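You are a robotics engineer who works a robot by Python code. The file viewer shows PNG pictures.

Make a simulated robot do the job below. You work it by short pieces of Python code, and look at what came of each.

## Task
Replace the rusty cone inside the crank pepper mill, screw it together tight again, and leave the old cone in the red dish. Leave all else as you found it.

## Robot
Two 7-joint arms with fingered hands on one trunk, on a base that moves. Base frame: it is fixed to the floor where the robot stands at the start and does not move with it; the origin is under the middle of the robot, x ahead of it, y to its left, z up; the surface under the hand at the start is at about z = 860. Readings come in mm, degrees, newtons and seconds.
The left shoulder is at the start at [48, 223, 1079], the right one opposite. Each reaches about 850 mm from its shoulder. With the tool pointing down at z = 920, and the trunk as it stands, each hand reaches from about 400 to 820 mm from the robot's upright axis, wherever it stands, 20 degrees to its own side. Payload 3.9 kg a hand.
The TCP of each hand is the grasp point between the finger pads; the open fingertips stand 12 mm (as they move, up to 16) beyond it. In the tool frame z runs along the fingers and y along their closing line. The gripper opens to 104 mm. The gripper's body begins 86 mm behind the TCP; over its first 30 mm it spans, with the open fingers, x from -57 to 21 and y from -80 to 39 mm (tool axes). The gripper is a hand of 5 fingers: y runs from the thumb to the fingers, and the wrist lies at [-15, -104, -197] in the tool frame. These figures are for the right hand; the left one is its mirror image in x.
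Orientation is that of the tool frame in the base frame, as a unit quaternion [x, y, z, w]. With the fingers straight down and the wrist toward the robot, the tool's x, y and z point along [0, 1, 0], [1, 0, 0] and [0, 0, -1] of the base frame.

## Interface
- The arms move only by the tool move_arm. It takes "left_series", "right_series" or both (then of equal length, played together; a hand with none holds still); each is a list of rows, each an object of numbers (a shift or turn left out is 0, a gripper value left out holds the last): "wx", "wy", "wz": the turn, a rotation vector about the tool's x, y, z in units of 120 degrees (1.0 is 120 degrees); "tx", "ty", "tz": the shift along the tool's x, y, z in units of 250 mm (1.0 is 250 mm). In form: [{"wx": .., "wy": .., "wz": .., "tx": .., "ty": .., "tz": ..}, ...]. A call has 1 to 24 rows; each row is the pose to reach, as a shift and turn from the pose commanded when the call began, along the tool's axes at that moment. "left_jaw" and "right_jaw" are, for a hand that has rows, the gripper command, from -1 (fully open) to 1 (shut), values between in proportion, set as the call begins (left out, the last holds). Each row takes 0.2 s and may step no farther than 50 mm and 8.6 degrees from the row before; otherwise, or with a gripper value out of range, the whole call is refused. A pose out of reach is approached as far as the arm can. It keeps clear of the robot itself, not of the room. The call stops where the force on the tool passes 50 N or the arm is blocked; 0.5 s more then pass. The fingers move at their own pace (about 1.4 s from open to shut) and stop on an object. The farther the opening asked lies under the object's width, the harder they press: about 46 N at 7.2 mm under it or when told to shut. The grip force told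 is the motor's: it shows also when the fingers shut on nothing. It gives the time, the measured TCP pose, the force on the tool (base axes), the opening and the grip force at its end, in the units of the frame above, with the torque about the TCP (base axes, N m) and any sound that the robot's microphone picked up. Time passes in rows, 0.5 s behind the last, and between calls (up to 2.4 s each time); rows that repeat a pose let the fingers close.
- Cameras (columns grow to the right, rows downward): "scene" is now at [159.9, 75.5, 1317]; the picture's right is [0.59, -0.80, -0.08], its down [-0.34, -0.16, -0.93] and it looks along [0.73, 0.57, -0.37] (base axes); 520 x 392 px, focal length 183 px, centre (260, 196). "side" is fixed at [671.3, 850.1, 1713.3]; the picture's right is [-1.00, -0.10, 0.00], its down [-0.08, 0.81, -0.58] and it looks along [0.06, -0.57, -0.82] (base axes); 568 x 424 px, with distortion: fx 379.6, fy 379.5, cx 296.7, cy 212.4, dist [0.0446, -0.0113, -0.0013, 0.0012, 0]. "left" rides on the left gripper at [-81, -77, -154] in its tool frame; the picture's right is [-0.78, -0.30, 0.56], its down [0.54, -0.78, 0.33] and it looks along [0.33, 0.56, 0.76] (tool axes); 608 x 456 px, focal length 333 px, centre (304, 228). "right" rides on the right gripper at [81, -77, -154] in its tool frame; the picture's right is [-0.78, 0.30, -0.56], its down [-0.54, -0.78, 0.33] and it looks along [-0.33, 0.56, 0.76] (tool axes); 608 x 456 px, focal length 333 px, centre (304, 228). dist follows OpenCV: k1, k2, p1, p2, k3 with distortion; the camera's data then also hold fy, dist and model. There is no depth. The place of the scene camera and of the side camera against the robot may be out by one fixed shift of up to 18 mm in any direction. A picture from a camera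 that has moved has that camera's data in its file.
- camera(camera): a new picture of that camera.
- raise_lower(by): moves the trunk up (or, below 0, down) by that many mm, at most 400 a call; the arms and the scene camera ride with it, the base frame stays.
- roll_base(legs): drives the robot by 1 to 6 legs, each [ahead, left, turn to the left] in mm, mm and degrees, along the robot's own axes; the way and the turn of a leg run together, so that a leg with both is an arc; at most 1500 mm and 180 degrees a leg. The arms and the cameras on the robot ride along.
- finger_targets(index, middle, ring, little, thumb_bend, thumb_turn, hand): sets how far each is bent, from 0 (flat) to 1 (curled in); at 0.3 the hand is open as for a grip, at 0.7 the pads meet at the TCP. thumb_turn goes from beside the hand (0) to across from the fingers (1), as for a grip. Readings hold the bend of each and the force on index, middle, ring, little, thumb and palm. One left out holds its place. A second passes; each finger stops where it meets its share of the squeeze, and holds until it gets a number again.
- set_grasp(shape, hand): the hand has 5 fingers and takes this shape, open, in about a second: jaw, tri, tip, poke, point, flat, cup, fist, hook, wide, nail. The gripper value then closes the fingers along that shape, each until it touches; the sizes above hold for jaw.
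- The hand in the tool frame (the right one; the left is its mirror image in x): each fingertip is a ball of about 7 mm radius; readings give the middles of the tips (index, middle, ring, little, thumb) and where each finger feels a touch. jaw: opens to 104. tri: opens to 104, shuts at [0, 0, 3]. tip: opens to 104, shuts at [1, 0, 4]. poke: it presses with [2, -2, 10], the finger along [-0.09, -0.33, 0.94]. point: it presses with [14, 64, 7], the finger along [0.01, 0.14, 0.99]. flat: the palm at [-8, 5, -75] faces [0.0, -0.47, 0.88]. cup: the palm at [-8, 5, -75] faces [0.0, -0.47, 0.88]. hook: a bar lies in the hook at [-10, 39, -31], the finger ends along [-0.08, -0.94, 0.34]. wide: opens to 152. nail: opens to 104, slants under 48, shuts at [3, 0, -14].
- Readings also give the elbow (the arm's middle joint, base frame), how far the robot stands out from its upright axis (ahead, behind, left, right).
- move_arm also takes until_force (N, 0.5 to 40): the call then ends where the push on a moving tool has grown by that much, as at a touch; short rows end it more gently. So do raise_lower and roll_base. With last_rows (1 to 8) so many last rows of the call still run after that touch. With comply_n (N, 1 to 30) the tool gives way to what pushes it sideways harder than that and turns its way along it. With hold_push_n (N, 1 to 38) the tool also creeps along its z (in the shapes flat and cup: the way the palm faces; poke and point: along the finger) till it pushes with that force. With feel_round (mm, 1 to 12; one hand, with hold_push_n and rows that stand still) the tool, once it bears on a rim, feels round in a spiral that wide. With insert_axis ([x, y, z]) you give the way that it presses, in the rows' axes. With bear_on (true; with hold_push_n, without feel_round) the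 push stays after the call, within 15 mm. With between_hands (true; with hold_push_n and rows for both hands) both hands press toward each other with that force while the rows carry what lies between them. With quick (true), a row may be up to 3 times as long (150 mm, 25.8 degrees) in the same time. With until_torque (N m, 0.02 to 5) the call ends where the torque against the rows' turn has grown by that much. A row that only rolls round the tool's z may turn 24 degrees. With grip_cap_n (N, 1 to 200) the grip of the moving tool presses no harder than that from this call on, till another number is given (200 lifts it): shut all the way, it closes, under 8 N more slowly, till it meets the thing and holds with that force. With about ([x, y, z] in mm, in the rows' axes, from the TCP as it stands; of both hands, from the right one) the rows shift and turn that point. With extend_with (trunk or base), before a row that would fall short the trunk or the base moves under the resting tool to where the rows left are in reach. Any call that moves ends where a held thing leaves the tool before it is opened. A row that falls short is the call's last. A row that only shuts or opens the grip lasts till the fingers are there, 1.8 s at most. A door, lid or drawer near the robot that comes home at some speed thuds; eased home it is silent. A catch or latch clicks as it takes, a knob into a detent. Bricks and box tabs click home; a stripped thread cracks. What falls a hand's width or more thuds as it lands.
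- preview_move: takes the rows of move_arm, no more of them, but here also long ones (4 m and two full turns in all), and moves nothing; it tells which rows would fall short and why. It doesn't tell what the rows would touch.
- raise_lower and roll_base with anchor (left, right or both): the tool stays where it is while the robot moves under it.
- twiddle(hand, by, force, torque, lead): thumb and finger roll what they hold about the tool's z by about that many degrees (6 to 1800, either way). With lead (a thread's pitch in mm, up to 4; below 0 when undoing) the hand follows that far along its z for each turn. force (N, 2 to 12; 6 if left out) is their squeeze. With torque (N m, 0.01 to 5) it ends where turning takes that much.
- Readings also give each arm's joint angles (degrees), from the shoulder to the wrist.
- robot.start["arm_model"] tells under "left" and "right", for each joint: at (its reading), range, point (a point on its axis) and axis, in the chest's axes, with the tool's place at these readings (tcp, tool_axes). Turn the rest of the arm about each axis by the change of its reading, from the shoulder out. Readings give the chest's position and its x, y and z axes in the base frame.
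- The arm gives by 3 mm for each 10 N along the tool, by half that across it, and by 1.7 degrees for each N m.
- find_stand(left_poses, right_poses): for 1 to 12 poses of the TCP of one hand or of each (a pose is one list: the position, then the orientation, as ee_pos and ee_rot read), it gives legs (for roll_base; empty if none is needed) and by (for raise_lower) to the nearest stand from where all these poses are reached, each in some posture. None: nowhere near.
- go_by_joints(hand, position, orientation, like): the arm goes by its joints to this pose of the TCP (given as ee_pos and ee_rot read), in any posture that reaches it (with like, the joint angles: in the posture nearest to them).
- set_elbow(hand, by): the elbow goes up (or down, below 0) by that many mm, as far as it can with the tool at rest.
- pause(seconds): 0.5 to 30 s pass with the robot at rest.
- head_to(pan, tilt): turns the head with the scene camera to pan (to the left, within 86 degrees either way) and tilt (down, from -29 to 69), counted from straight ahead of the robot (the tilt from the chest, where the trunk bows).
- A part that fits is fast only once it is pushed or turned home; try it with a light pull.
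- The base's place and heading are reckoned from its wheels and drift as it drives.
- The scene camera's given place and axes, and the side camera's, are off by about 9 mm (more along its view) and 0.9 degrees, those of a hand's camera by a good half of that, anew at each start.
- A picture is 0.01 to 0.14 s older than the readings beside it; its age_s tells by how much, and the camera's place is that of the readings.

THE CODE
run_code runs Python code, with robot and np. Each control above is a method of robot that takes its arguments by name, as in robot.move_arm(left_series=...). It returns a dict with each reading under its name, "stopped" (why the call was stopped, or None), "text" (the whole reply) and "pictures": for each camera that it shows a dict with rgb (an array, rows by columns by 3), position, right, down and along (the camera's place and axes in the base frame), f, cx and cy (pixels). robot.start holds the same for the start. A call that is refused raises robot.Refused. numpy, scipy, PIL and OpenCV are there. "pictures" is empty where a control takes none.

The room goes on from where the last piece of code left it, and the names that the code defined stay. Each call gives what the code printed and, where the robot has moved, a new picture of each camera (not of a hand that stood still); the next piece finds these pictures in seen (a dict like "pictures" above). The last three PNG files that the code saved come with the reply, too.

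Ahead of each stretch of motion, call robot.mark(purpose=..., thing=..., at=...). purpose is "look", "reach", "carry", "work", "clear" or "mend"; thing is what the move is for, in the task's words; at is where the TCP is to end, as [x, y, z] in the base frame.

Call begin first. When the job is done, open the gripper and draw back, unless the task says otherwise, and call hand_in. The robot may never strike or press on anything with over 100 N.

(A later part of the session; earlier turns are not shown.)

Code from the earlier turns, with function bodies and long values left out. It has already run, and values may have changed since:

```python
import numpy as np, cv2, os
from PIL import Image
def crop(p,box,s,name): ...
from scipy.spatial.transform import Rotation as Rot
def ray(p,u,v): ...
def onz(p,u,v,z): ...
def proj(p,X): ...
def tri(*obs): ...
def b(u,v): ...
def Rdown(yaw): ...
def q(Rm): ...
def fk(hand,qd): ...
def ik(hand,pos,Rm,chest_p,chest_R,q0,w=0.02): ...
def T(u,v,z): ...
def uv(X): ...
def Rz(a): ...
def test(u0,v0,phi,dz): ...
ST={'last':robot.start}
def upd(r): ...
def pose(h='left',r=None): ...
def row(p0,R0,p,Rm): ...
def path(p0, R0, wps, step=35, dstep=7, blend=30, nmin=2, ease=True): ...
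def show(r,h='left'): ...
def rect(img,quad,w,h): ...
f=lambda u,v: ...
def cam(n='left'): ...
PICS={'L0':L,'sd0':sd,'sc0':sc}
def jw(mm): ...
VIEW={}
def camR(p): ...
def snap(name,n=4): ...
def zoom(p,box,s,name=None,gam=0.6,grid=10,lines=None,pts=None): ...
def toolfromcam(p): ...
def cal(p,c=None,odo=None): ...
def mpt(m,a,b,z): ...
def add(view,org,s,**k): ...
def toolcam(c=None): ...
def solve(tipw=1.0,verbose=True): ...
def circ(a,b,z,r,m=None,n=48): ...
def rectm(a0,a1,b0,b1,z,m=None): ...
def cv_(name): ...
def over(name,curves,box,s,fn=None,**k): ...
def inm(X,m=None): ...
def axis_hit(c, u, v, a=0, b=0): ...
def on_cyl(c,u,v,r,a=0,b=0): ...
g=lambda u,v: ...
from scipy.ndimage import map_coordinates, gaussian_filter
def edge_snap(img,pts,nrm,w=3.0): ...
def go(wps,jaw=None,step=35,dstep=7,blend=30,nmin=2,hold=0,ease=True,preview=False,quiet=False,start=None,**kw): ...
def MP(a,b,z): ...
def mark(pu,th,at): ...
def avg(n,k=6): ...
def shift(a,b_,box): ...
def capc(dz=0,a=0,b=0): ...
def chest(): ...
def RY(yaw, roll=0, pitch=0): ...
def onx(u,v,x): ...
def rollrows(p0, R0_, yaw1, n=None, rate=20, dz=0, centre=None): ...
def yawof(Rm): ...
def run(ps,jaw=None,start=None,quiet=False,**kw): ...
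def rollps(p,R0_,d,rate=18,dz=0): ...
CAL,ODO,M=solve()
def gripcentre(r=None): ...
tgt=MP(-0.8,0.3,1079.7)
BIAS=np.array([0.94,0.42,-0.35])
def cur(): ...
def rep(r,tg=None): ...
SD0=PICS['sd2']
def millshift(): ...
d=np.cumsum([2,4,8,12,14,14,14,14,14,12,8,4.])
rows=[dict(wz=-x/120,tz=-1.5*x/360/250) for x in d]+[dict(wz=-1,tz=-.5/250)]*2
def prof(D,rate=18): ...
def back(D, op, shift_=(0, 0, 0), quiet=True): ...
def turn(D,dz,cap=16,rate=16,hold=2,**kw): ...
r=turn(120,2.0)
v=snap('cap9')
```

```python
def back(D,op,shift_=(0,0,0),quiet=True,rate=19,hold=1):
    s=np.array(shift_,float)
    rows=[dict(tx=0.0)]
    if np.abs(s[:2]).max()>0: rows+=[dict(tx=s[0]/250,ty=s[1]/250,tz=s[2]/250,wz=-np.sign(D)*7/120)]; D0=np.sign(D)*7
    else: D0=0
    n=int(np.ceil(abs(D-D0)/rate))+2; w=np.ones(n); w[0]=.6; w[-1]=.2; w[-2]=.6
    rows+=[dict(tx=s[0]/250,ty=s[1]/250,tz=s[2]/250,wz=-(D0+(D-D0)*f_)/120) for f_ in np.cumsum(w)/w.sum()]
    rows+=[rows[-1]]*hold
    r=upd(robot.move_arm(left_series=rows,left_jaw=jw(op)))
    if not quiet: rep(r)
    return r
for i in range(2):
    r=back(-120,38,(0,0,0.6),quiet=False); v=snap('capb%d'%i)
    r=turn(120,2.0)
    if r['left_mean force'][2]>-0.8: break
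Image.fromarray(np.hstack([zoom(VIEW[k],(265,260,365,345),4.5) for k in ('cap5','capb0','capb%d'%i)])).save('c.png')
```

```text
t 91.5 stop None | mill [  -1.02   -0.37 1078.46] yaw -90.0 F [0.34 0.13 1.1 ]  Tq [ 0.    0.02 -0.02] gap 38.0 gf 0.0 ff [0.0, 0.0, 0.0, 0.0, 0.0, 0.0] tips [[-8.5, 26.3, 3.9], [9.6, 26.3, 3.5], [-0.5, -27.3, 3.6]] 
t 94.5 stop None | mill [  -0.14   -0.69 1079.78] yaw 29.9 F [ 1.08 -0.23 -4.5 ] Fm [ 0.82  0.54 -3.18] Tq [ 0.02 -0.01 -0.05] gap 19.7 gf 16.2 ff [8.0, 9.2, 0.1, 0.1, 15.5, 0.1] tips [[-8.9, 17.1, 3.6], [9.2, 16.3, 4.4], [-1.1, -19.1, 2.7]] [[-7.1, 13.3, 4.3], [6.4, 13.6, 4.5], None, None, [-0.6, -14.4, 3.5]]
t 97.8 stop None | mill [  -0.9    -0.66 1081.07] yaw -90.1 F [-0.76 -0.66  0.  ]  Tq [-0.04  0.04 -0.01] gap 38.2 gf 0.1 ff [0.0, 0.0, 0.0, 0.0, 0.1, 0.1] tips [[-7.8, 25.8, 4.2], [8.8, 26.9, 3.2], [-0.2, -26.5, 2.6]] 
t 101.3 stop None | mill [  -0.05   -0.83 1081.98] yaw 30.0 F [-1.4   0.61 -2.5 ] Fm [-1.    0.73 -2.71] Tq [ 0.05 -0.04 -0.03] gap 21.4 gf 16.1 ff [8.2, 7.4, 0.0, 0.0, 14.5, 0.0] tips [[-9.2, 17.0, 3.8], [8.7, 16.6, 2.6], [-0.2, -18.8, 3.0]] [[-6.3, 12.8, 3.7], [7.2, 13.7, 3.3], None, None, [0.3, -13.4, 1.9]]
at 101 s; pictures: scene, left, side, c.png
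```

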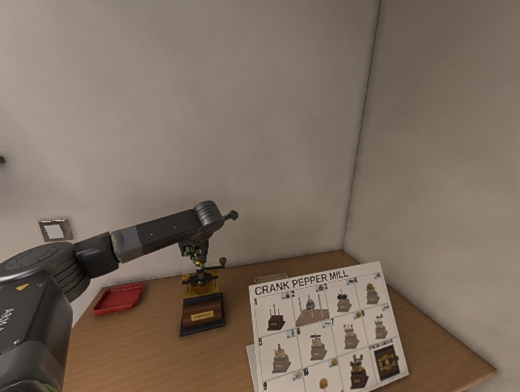

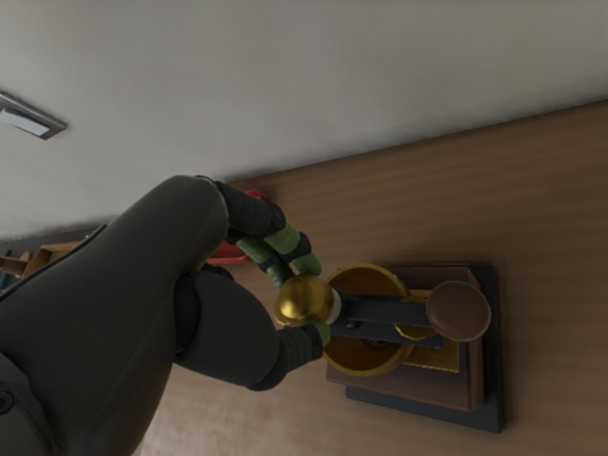

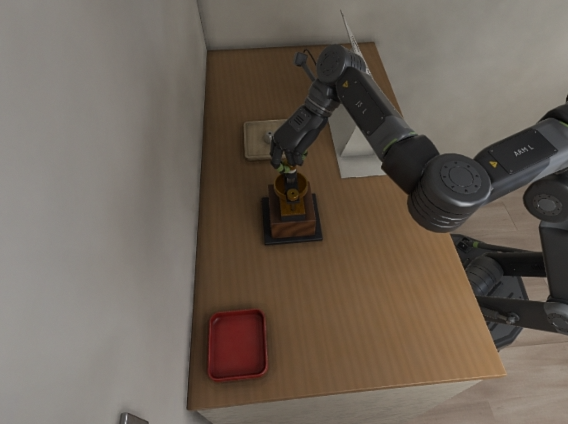

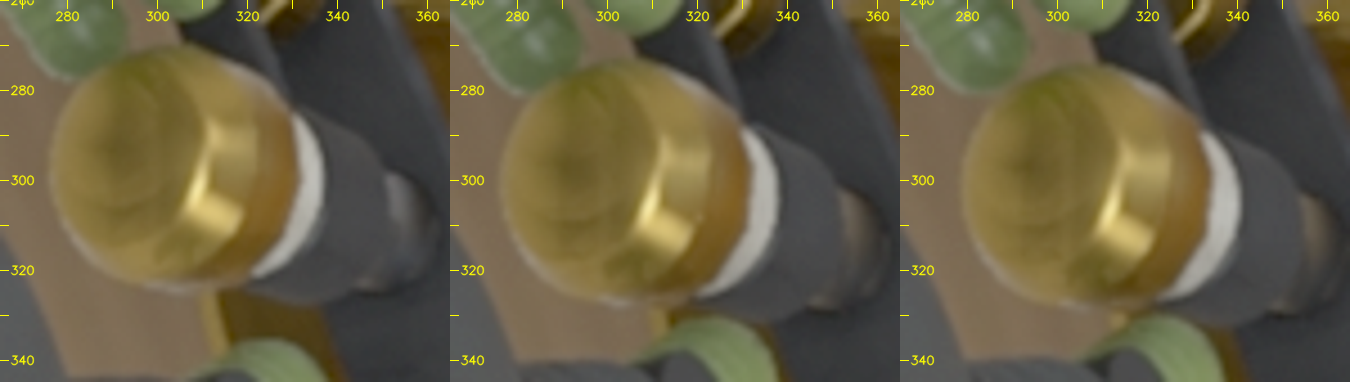

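```python
def profile(img,p0,p1,n=200):
    t=np.linspace(0,1,n)[:,None]; xy=np.array(p0)+(np.array(p1)-p0)*t-0.5
    return np.stack([map_coordinates(img[...,c].astype(float),[xy[:,1],xy[:,0]],order=3) for c in range(3)],1),t[:,0]*np.linalg.norm(np.array(p1)-p0)
for k in ('cap5','cap8','capb0','capb1'):
    img=VIEW[k]['rgb']; bl=img[280:330,320:350,2].astype(float)
    ws=[]
    yy,xx=np.nonzero(bl>0.8*bl.max()); cx,cy=xx.mean()+320.5,yy.mean()+280.5
    lin=(img/255.)**2.2
    for dy in np.arange(-6,7,1.):
        pr_,s=profile(lin,(cx-9,cy+dy-3.2),(cx+10,cy+dy+3.6)); bb=pr_[:,2]; i=bb.argmax(); h=bb[i]/2
        ws.append((bb>h).sum()*s[1])
    print(k,cx,cy,np.mean(ws))
c=cv_('cap5'); print(proj(c,MP(-10,8,1070))-proj(c,MP(-10,8,1069)))
```

```text
cap5 333.00632911392404 302.5379746835443 4.34494197353553
cap8 334.7236842105263 306.2763157894737 4.6569665317786555
capb0 333.84285714285716 305.8047619047619 4.968991090021782
capb1 336.8181818181818 305.45454545454544 5.43702792738647
[-0.88 -0.28]
at 101 s; pictures: none, as the robot has not moved
```

```python
p,Rm=cur()
print(robot.preview_move(left_series=[dict(wz=145/120)])['text'].split('\n')[0], robot.preview_move(left_series=[dict(wz=-35/120)])['text'].split('\n')[0])
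TOT=480
for i in range(3):
    r=back(-145 if i==0 else -180,38,(0,0,3.0 if i==0 else 1.0),quiet=False); v=snap('capc%d'%i)
    r=turn(180,1.6,rate=17); TOT+=180
    if r['left_mean force'][2]>-0.8 or r['stopped']: break
print(TOT,r['left_joint angles']); millshift()
Image.fromarray(np.hstack([zoom(VIEW[k],(265,260,365,345),4.5) for k in ['capc%d'%j for j in range(i+1)]])).save('c.png')
```

```text
every row is in reach every row is in reach
Traceback (most recent call last):
  File "code35", line 6, in <module>
    r=back(-145 if i==0 else -180,38,(0,0,3.0 if i==0 else 1.0),quiet=False); v=snap('capc%d'%i)
  File "code33", line 10, in back
    r=upd(robot.move_arm(left_series=rows,left_jaw=jw(op)))
          ~~~~~~~~~~~~~~^^^^^^^^^^^^^^^^^^^^^^^^^^^^^^^^^^
Refused: row 2 steps farther than a row can; nothing moved
at 101 s; pictures: scene, side
```

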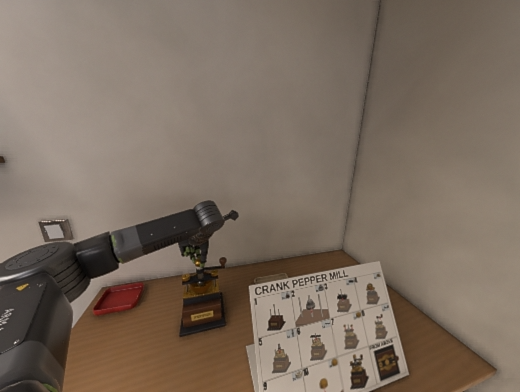

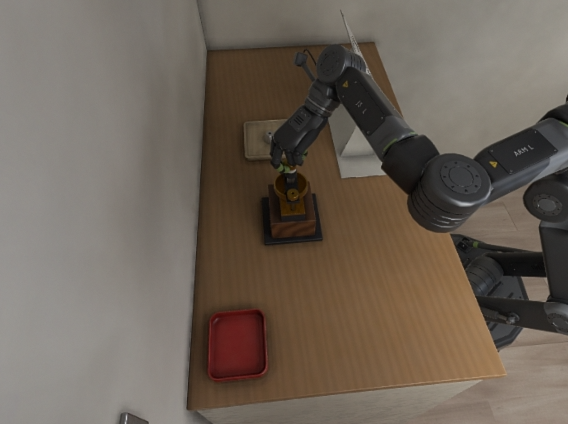

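```python
def back(D,op,shift_=(0,0,0),quiet=True,rate=19,hold=1):
    s=np.array(shift_,float)
    rows=[dict(tx=0.0)]
    n=int(np.ceil(abs(D)/rate))+2; w=np.ones(n); w[0]=.5; w[-1]=.2; w[-2]=.6
    rows+=[dict(tx=s[0]*f_/250,ty=s[1]*f_/250,tz=s[2]*f_/250,wz=-D*f_/120) for f_ in np.cumsum(w)/w.sum()]
    rows+=[rows[-1]]*hold
    r=upd(robot.move_arm(left_series=rows,left_jaw=jw(op)))
    if not quiet: rep(r)
    return r
TOT=480
for i in range(3):
    r=back(-145 if i==0 else -180,38,(0,0,3.0 if i==0 else 1.0),quiet=False); v=snap('capc%d'%i)
    r=turn(180,1.6,rate=17); TOT+=180
    if r['left_mean force'][2]>-0.8 or r['stopped']: break
print(TOT,r['left_joint angles']); millshift()
Image.fromarray(np.hstack([zoom(VIEW[k],(265,260,365,345),4.5) for k in ['capc%d'%j for j in range(i+1)]])).save('c.png')
```

```text
t 104.9 stop None | mill [  -0.73   -1.6  1079.64] yaw -115.1 F [-0.11 -0.49  0.2 ]  Tq [ 0.01 -0.01  0.01] gap 37.4 gf 0.1 ff [0.0, 0.0, 0.0, 0.1, 0.0, 0.1] tips [[-8.7, 25.8, 3.9], [9.1, 27.2, 3.9], [0.6, -26.8, 2.3]] 
t 109.1 stop None | mill [  -0.13   -0.68 1080.03] yaw 64.9 F [ 1.53  1.41 -0.3 ] Fm [1.17 1.34 0.44] Tq [-0.01  0.01 -0.03] gap 21.4 gf 15.5 ff [9.9, 7.7, 0.0, 0.0, 13.5, 0.0] tips [[-9.0, 17.1, 3.5], [9.0, 16.5, 3.8], [-1.5, -20.2, 3.7]] [[-7.5, 12.6, 4.3], [7.1, 11.6, 3.0], None, None, [-0.4, -14.5, 3.4]]
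660 [106.5, 70.0, -103.4, 83.1, 65.1, -115.3, 123.4]
mill shift px [-0.11 -0.01  1.  ] [ 0.01 -0.02  1.  ]
at 109 s; pictures: scene, left, side, c.png
```

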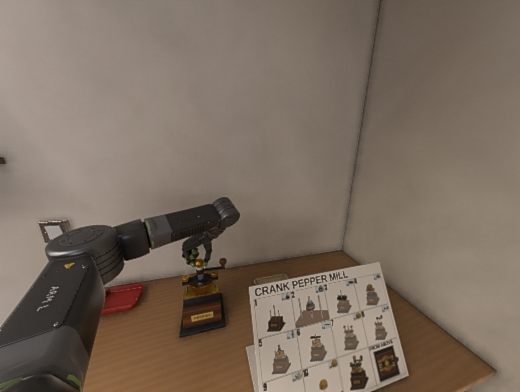

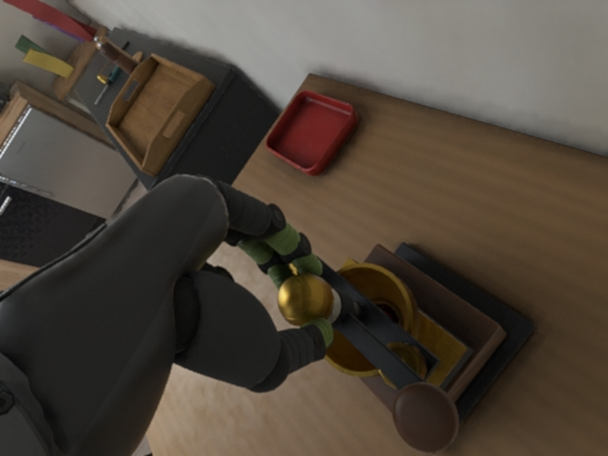

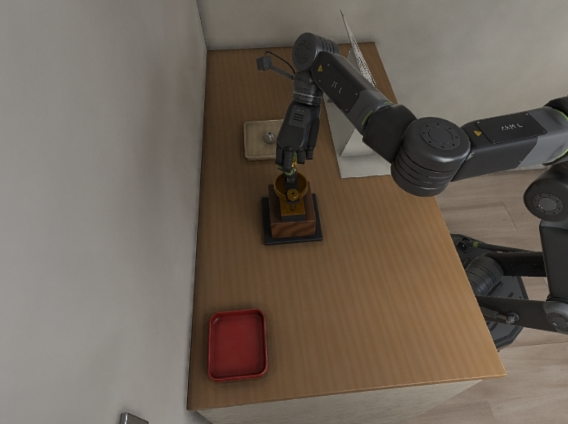

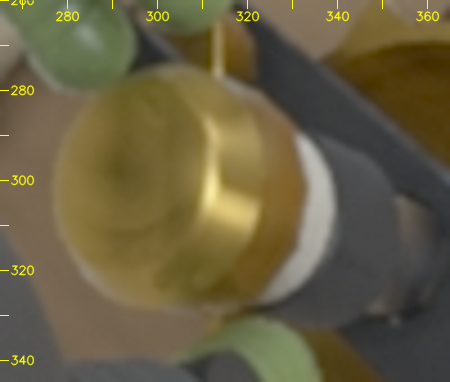

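```python
def pull(mm=2.0,**kw):
    r=upd(robot.move_arm(left_series=[dict(tz=-mm/250)]*3,**kw)); rep(r); return r
r=pull(2.0)
```

```text
t 109.8 stop None | mill [  -0.23   -0.77 1080.41] yaw 64.9 F [ 2.25  1.87 -1.9 ] Fm [ 2.    1.76 -2.24] Tq [ 0.03 -0.04 -0.03] gap 20.9 gf 16.2 ff [9.7, 7.9, 0.1, 0.1, 13.3, 0.0] tips [[-9.0, 17.1, 3.5], [8.2, 17.0, 3.7], [-1.5, -20.2, 3.7]] [[-6.9, 13.1, 4.5], [6.9, 12.7, 4.4], None, None, [-0.8, -14.3, 3.0]]
at 110 s; pictures: scene, side
```

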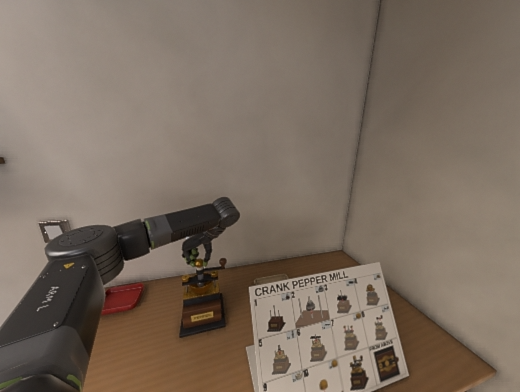

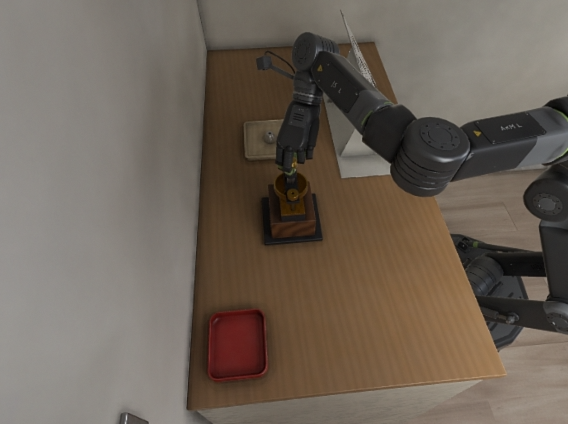

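```python
for i in range(4):
    r=back(-180 if i==0 else -160,38,(0,0,3.0 if i==0 else 2.4),quiet=False); v=snap('capd%d'%i)
    r=turn(160,3.0,rate=17); TOT+=160
    if r['left_mean force'][2]>-1.1 or r['stopped']: break
print(TOT,r['left_joint angles']); millshift()
Image.fromarray(np.hstack([zoom(VIEW[k],(265,260,365,345),3.5) for k in ['capd%d'%j for j in range(i+1)]])).save('c.png')
```

```text
t 113.6 stop None | mill [  -1.29   -0.69 1080.68] yaw -115.1 F [ 0.17 -0.14 -0.2 ]  Tq [ 0.04 -0.02  0.01] gap 38.8 gf 0.0 ff [0.0, 0.1, 0.0, 0.0, 0.0, 0.1] tips [[-9.0, 25.7, 4.0], [9.1, 26.6, 3.9], [0.2, -27.8, 2.9]] 
t 117.4 stop None | mill [   0.46   -0.49 1081.98] yaw 45.2 F [-0.1   0.94 -2.3 ] Fm [-1.27  0.45 -2.11] Tq [-0.01  0.   -0.01] gap 20.4 gf 15.9 ff [7.3, 8.4, 0.0, 0.0, 14.7, 0.0] tips [[-8.5, 16.8, 4.2], [9.2, 17.1, 3.9], [-0.1, -20.2, 2.7]] [[-6.2, 13.0, 4.6], [7.3, 12.7, 4.1], None, None, [-0.3, -14.9, 3.3]]
t 121.0 stop None | mill [  -0.76   -0.61 1079.9 ] yaw -114.8 F [-0.52 -0.5   0.2 ]  Tq [ 0.02 -0.   -0.03] gap 37.7 gf 0.2 ff [0.1, 0.0, 0.0, 0.0, 0.1, 0.1] tips [[-9.0, 26.2, 3.9], [8.9, 26.2, 3.8], [-0.6, -28.3, 3.5]] 
t 124.4 stop None | mill [   0.36   -0.21 1081.57] yaw 44.8 F [-0.6   1.46 -6.3 ] Fm [-0.58  1.51 -5.6 ] Tq [ 0.03 -0.03  0.01] gap 20.1 gf 16.5 ff [8.1, 7.3, 0.0, 0.0, 13.6, 0.1] tips [[-8.6, 15.4, 4.0], [10.5, 17.1, 3.7], [1.3, -19.6, 2.8]] [[-7.0, 11.9, 4.0], [7.6, 13.0, 3.8], None, None, [0.7, -14.5, 2.9]]
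t 128.4 stop None | mill [  -1.83   -1.69 1080.48] yaw -115.0 F [0.08 0.39 1.1 ]  Tq [ 0.03  0.03 -0.03] gap 38.7 gf 0.0 ff [0.0, 0.0, 0.1, 0.0, 0.0, 0.0] tips [[-8.1, 25.8, 3.9], [8.1, 25.5, 2.8], [0.3, -27.2, 3.1]] 
t 132.2 stop None | mill [  -0.7    -0.85 1082.89] yaw 45.0 F [ 2.3   3.08 -5.7 ] Fm [ 1.49  2.86 -6.23] Tq [-0.01 -0.03 -0.05] gap 18.4 gf 15.9 ff [10.3, 10.4, 0.0, 0.0, 14.5, 0.1] tips [[-10.3, 16.7, 4.4], [8.3, 16.9, 3.7], [0.5, -17.8, 3.4]] [[-7.8, 13.4, 4.1], [5.7, 14.3, 4.4], None, None, [0.3, -13.9, 2.5]]
t 137.4 stop None | mill [  -1.16   -0.93 1082.84] yaw -115.1 F [-0.09 -0.9  -0.5 ]  Tq [-0.01  0.01 -0.01] gap 36.8 gf 0.1 ff [0.0, 0.0, 0.0, 0.0, 0.0, 0.0] tips [[-8.1, 25.7, 4.2], [8.4, 26.7, 3.9], [0.8, -27.1, 3.0]] 
t 140.9 stop None | mill [   0.11   -0.61 1083.77] yaw 45.1 F [ 2.9   2.54 -3.  ] Fm [ 1.43  1.27 -3.52] Tq [ 0.05 -0.01 -0.04] gap 19.3 gf 16.6 ff [10.8, 8.5, 0.0, 0.1, 13.6, 0.0] tips [[-9.0, 15.9, 4.2], [8.0, 16.4, 4.1], [0.6, -20.3, 2.9]] [[-7.2, 12.0, 4.0], [6.1, 13.0, 4.4], None, None, [1.0, -14.5, 2.6]]
1300 [111.7, 75.7, -106.2, 92.4, 60.3, -107.9, 107.7]
mill shift px [-0.09  0.04  1.  ] [0.02 0.   1.  ]
at 141 s; pictures: scene, left, side, c.png
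```

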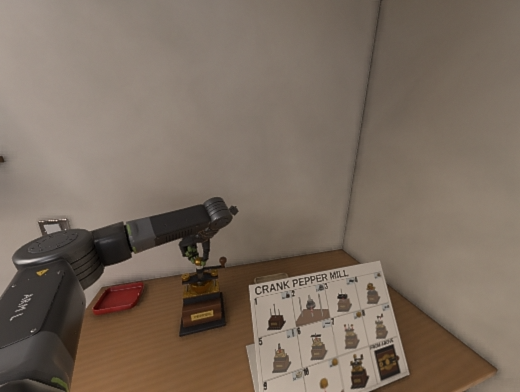

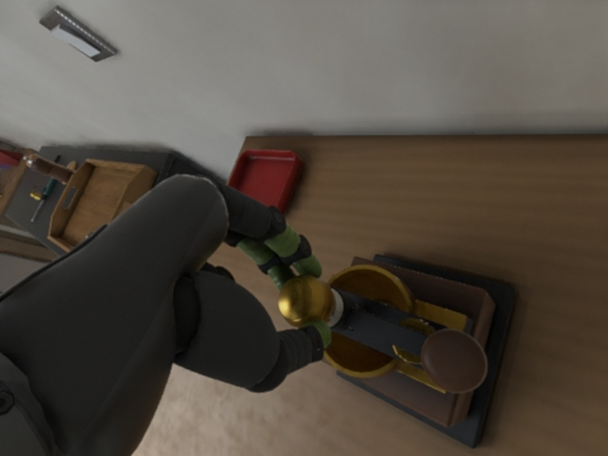

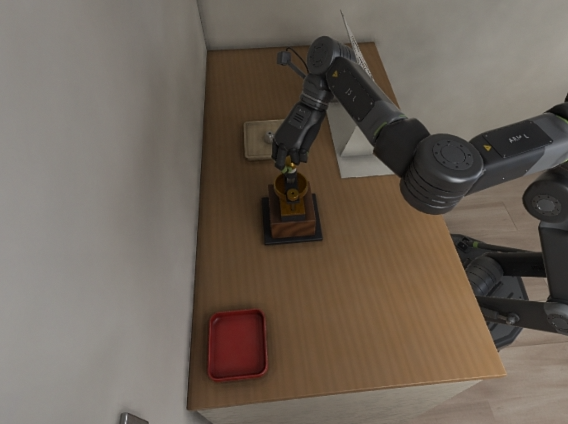

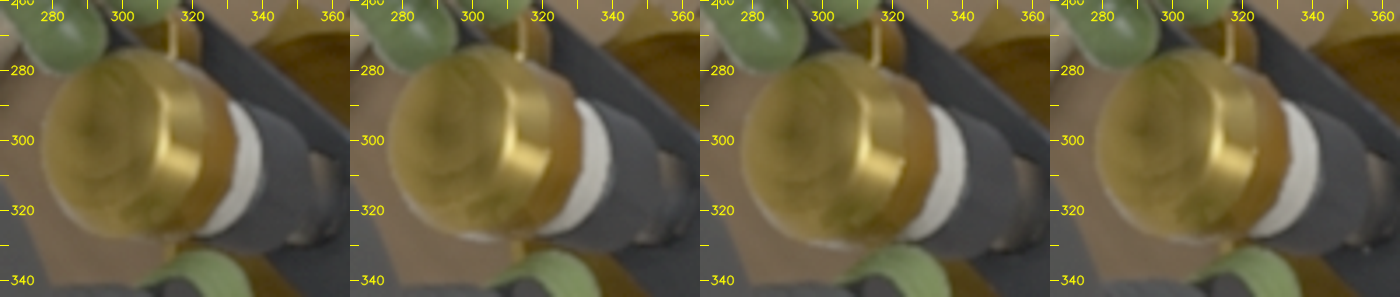

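```python
for i in range(5):
    r=back(-160,38,(0,0,2.45),quiet=True); v=snap('cape%d'%i,2)
    r=turn(160,3.0,rate=17); TOT+=160
    if r['left_mean force'][2]>-1.1 or r['stopped']: break
print(TOT,r['left_joint angles']); millshift()
Image.fromarray(np.hstack([zoom(VIEW[k],(265,260,365,345),2.8) for k in ['cape%d'%j for j in range(i+1)]])).save('c.png')
```

```text
t 148.4 stop None | mill [  -0.14   -0.5  1084.31] yaw 45.2 F [ 0.6   0.89 -2.1 ] Fm [ 0.34 -0.41 -1.5 ] Tq [ 0.02 -0.02 -0.02] gap 20.8 gf 15.9 ff [8.4, 7.6, 0.0, 0.0, 12.9, 0.0] tips [[-9.0, 16.9, 4.1], [10.2, 16.4, 3.7], [-0.4, -20.0, 2.7]] [[-6.9, 12.7, 4.0], [6.9, 12.7, 3.4], None, None, [1.4, -14.8, 2.9]]
t 155.6 stop None | mill [   0.17    0.05 1085.92] yaw 45.4 F [ 3.27  0.93 -1.4 ] Fm [ 3.17 -0.15 -0.58] Tq [-0.03 -0.06 -0.03] gap 23.0 gf 15.2 ff [8.8, 7.0, 0.1, 0.0, 12.2, 0.1] tips [[-8.7, 15.0, 4.3], [9.4, 16.5, 3.9], [0.2, -19.8, 1.9]] [[-7.2, 12.2, 4.0], [7.1, 12.8, 3.6], None, None, [0.6, -14.7, 2.1]]
1620 [111.8, 75.7, -106.0, 92.4, 60.3, -108.2, 107.9]
mill shift px [-0.1  -0.01  1.  ] [ 0.02 -0.    1.  ]
at 156 s; pictures: scene, left, side, c.png
```

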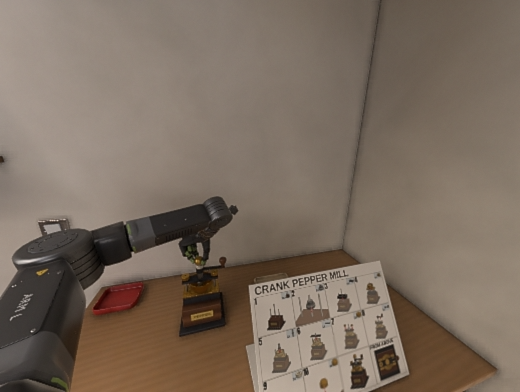

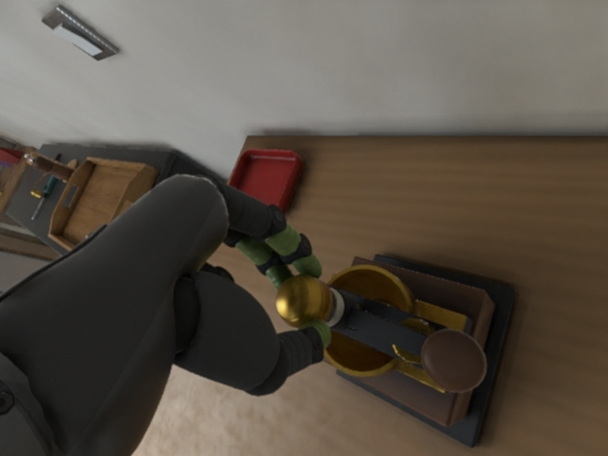

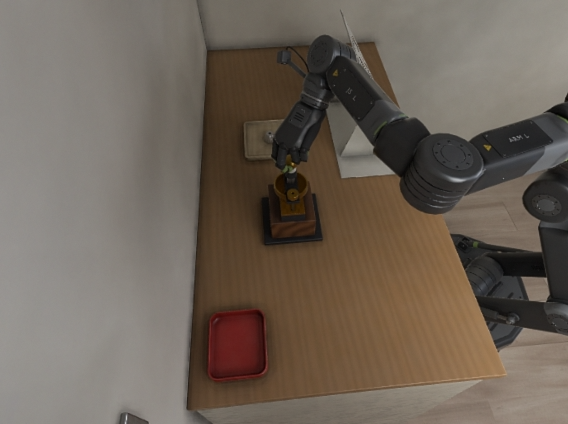

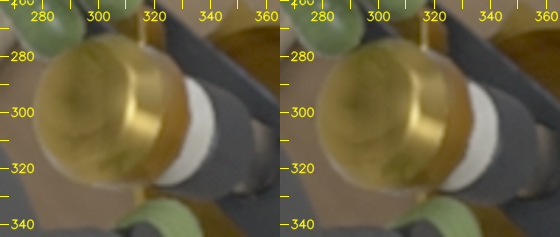

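```python
snap('cap_free')
CAPOFF=cur()
mark('carry','cap nut of the pepper mill',CAPOFF[0]+[0,0,22])
r=upd(robot.move_arm(left_series=[dict(tz=-x/250) for x in (2,5,9,14,19,22,22,22)],until_force=5)); rep(r); print(gripcentre())
v=snap('cap_up'); Image.fromarray(np.hstack([zoom(VIEW['cap_free'],(260,250,390,360),5.5),zoom(v,(260,250,390,360),5.5)])).save('c.png')
```

```text
t 157.8 stop None | mill [   0.16   -0.82 1108.77] yaw 45.1 F [ 0.93  0.52 -1.5 ] Fm [ 0.1   0.12 -1.13] Tq [-0.03  0.02 -0.02] gap 22.6 gf 16.1 ff [7.2, 7.5, 0.0, 0.0, 13.6, 0.0] tips [[-9.1, 15.5, 4.1], [9.9, 17.3, 3.2], [0.8, -20.0, 2.3]] [[-7.3, 11.2, 3.9], [7.0, 13.8, 2.7], None, None, [1.4, -15.8, 2.4]]
(array([ 2.  , -0.53]), np.float64(19.503469423797405))
at 158 s; pictures: scene, left, side, c.png
```

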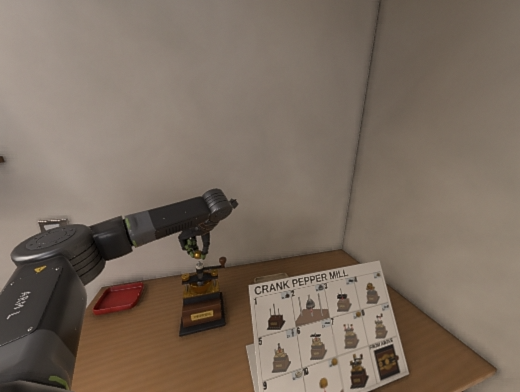

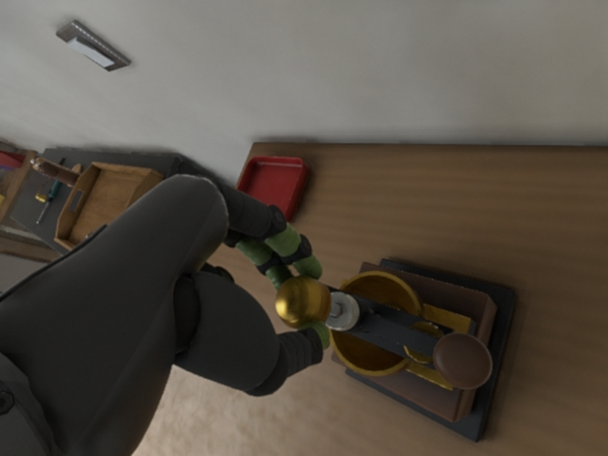

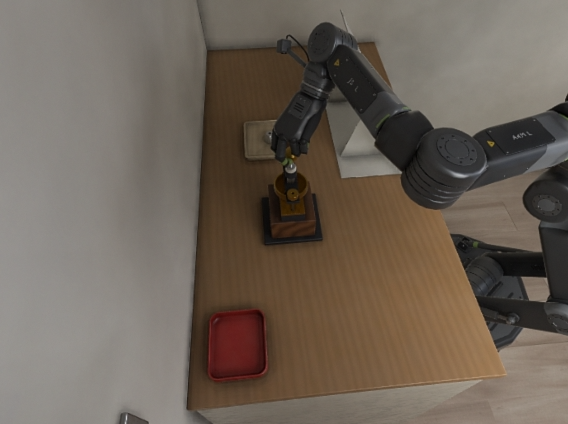

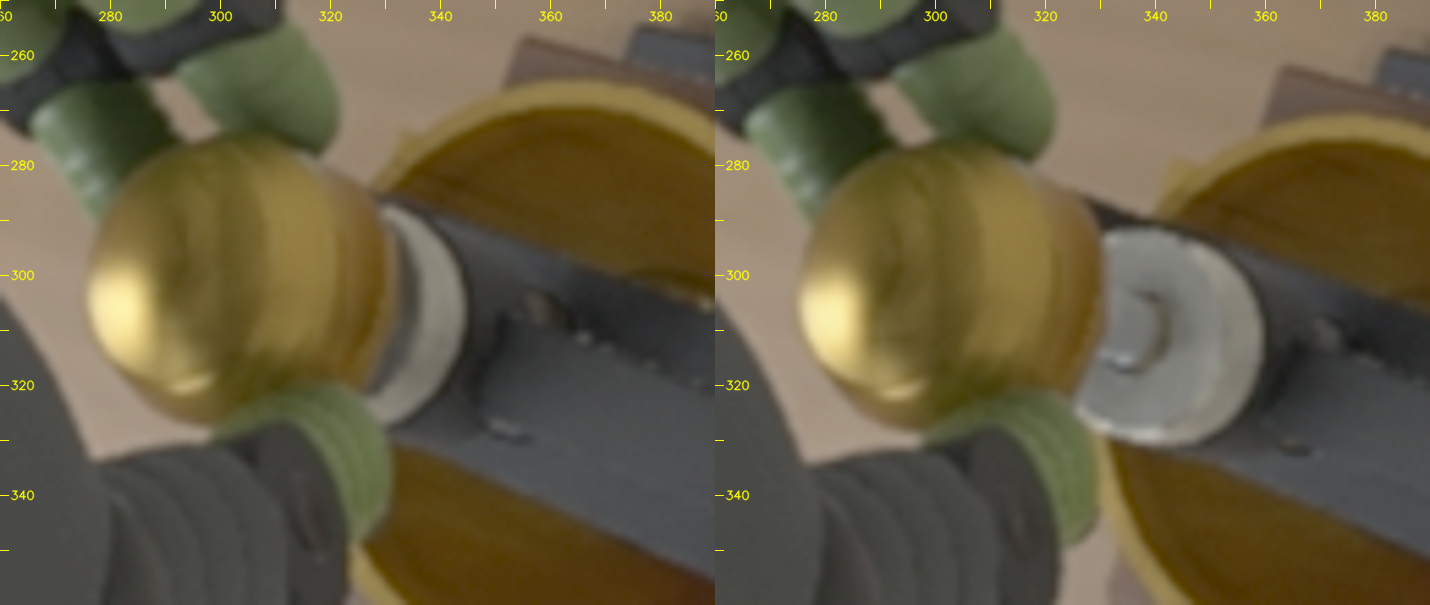

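```python
PARK={}
def down(mm,f=2.0,stepmm=3,Rv=None,**kw):
    # straight down in the base frame until touch
    p,Rm=cur(); n=int(np.ceil(mm/stepmm))
    return run([(p-[0,0,mm*(i+1)/n],Rm) for i in range(n)],start=(p,Rm),until_force=f,**kw)
tgt=MP(-40,345,886)
mark('carry','cap nut of the pepper mill',MP(-40,345,874))
r=go([(MP(0,30,1122),RY(45)),(MP(-25,230,1090),RY(40)),(MP(-40,345,960),RY(35)),(tgt,RY(35))],step=42,blend=60,hold=1)
v=snap('cap_pre')
r=down(20,1.5,2.5)
v=snap('cap_down'); print(r['left_joint angles'])
Image.fromarray(np.hstack([zoom(VIEW['cap_pre'],(260,250,390,360),5.5),zoom(v,(260,250,390,360),5.5)])).save('c.png')
```

```text
t 161.6 stop None | mill [-38.83 345.09 887.  ] yaw 35.0 err [1.17 0.09 1.  ] rot [-0.22 -0.17  0.03] F [-0.49  0.11 -0.8 ]  Tq [0.   0.02 0.  ] gap 21.1 gf 15.8 ff [7.9, 7.3, 0.0, 0.0, 13.3, 0.0] tips [[-8.6, 14.1, 4.7], [8.6, 16.1, 4.8], [0.2, -20.7, 3.5]] [[-6.7, 10.4, 3.1], [6.7, 12.2, 3.0], None, None, [1.7, -16.3, 3.0]]
t 163.7 stop stopped in row 8 (left hand): the force on the tool changed by as much as was asked; the commanded pose now lies on the row's line, as far along as the tool got | mill [-39.25 345.29 872.48] yaw 35.0 err [-0.42  0.2   5.49] rot [ 0.01 -0.06  0.01] F [-0.6   0.54 -0.4 ]  Tq [ 0.03  0.   -0.01] gap 21.1 gf 16.2 ff [8.0, 7.3, 0.0, 0.0, 13.3, 0.1] tips [[-8.6, 14.1, 4.7], [8.6, 16.1, 4.8], [0.2, -20.7, 3.5]] [[-6.4, 9.9, 4.0], [7.5, 12.4, 2.9], None, None, [0.8, -16.3, 3.1]]
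   > stopped in row 8 (left hand): the force on the tool changed by as much as was asked; the commanded pose now lies on the row's line, as far along as the tool got
[124.9, 134.3, -122.2, 94.3, 33.5, -66.8, 64.1]
at 164 s; pictures: scene, left, side, c.png
```

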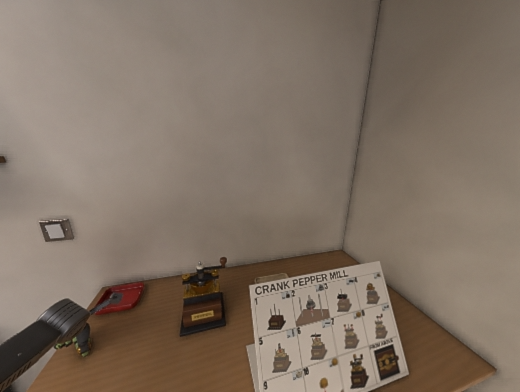

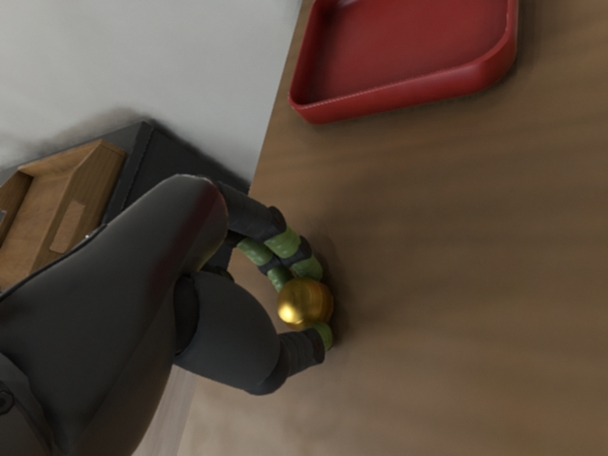

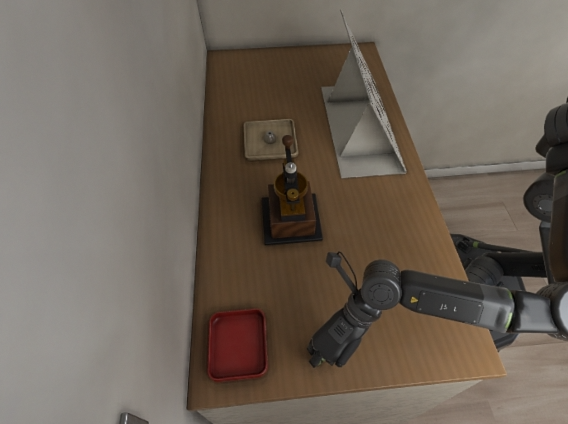

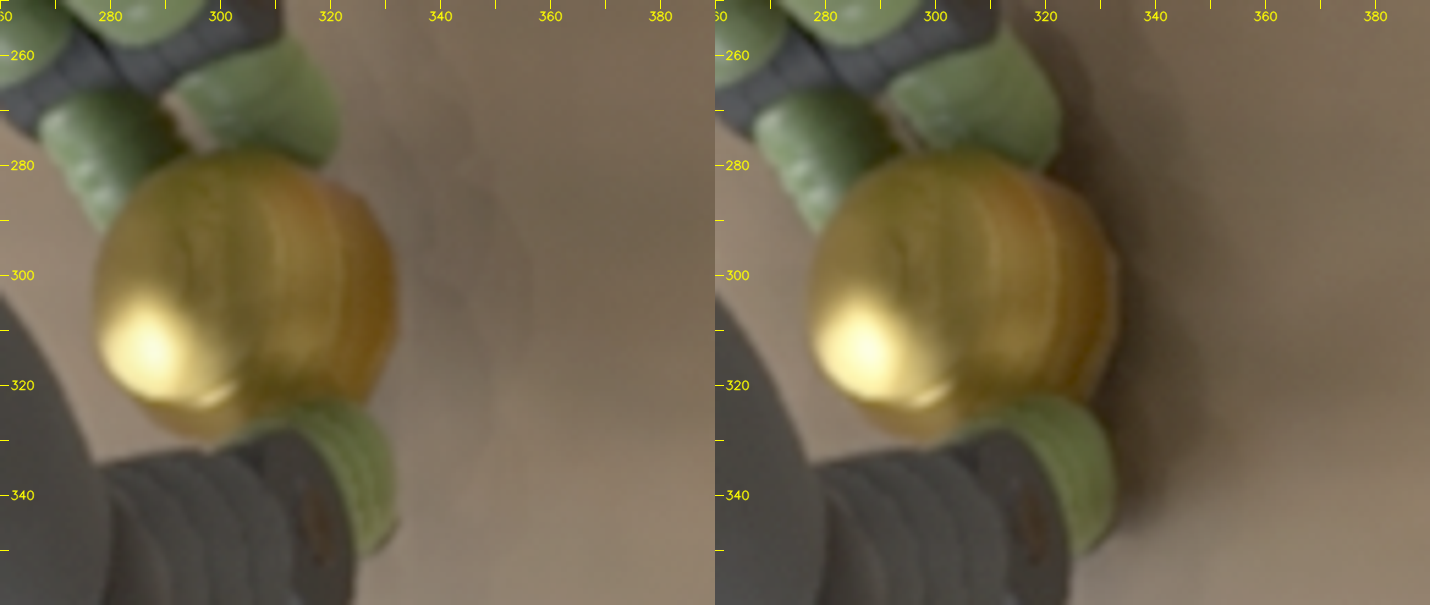

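```python
PARK['cap']=cur(); p,Rm=PARK['cap']
mark('clear','cap nut of the pepper mill',p+[0,0,45])
r=run([(p+[0,0,0.0],Rm),(p+[0,0,5],Rm),(p+[0,0,22],Rm),(p+[0,0,40],Rm),(p+[0,0,45],Rm)],jaw=jw(42),start=(p,Rm))
v=snap('cap_parked')
def circw(C,r_,n=48):
    t=np.linspace(0,2*np.pi,n+1); return np.array(C)+r_*np.stack([np.cos(t),np.sin(t),0*t],1)
def capw(C): return [circw(C,14.4),circw(np.array(C)+[0,0,13.5],14.4),circw(np.array(C)+[0,0,22],8)]
C=p+Rm@[0.5,-1.5,0]
Image.fromarray(np.hstack([over('cap_down',capw(C-[0,0,9]),(265,260,355,345),7),over('cap_parked',capw([C[0],C[1],862]),(300,270,390,355),7)])).save('c.png')
```

```text
t 166.0 stop None | mill [-40.91 344.88 917.67] yaw 35.1 err [-1.66 -0.42  0.19] rot [0.02 0.03 0.02] F [ 0.49 -1.03  0.  ]  Tq [-0.03  0.01 -0.02] gap 42.5 gf 0.1 ff [0.1, 0.1, 0.0, 0.0, 0.0, 0.0] tips [[-9.9, 27.9, 3.9], [9.7, 28.1, 4.0], [0.5, -29.0, 3.2]]
at 166 s; pictures: scene, left, side, c.png
```

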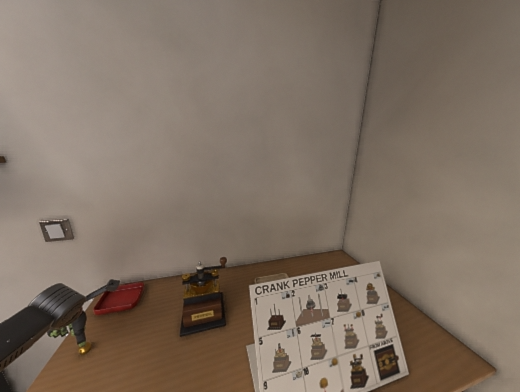

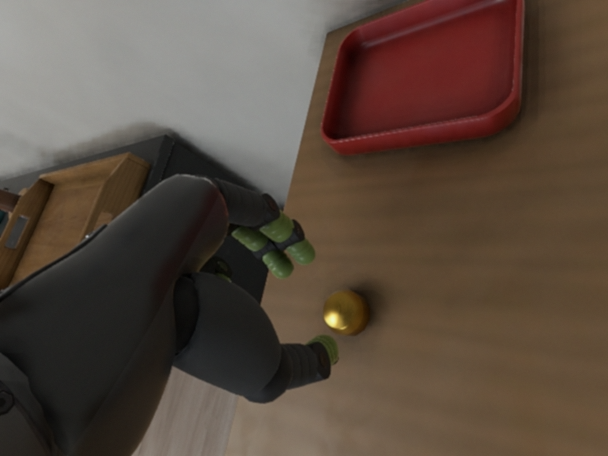

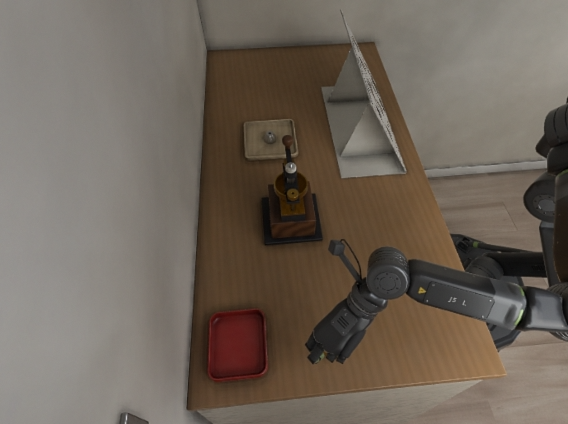

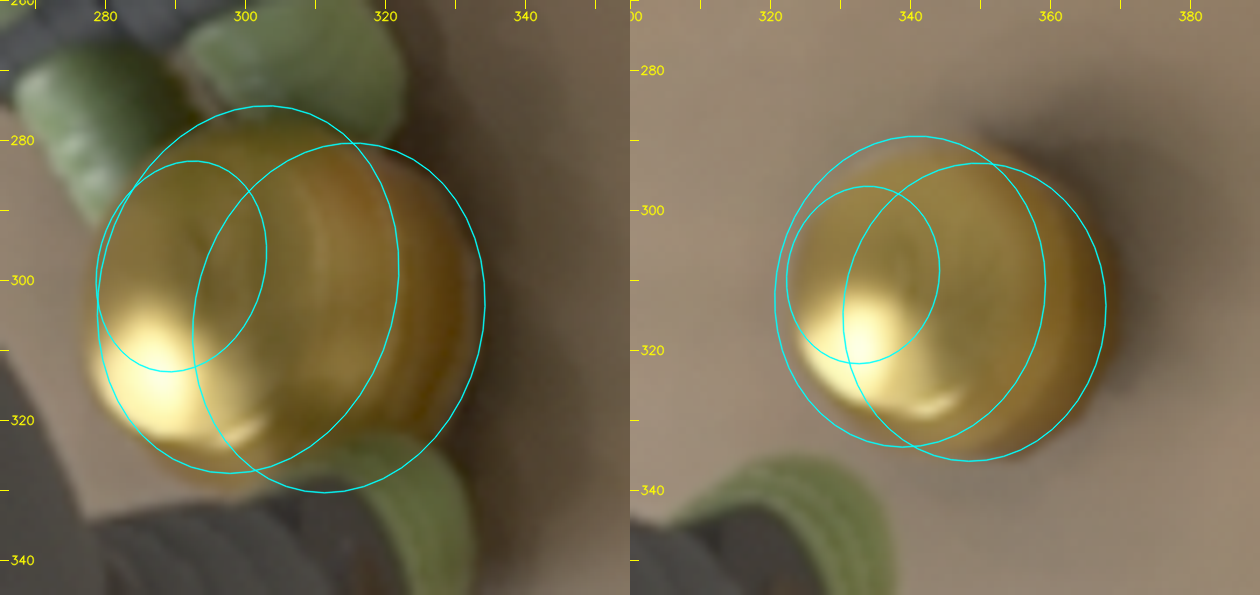

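```python
tgt=MP(0,0,1108)
mark('reach','washer of the pepper mill',MP(0,0,1069))
r=go([(MP(-35,300,1050),RY(28)),(MP(-8,110,1128),RY(8)),(MP(0,10,1122),RY(0)),(tgt,RY(0))],step=42,blend=[60,60,10],hold=1,jaw=jw(42))
v=snap('wash1')
def wc(z0=1059,z1=1069,zr=1080): return [circ(0,0,z1,12),(circ(0,0,z0,12),(255,0,255)),(circ(0,0,1043.5,12.3),(255,0,0)),(circ(0,0,zr,4),(0,255,0)),circ(0,M['d'],M['zn'],12.5)]
Image.fromarray(np.vstack([np.hstack([over('wash1',wc(),(295,270,395,350),7),zoom(v,(295,270,395,350),7)]),np.hstack([over('cap_up',wc(),(295,270,395,350),7),over('cap_free',wc(),(295,270,395,350),7)])])).save('c.png')
```

```text
t 169.8 stop None | mill [   1.63   -1.5  1104.72] yaw -0.0 err [ 1.63 -1.5  -3.28] rot [ 0.31 -0.11 -0.03] F [0.63 0.07 1.1 ]  Tq [-0.02 -0.01  0.01] gap 42.5 gf 0.1 ff [0.1, 0.0, 0.0, 0.0, 0.0, 0.0] tips [[-9.9, 27.9, 3.9], [9.7, 28.1, 4.0], [0.5, -29.0, 3.2]]
at 170 s; pictures: scene, left, side, c.png
```

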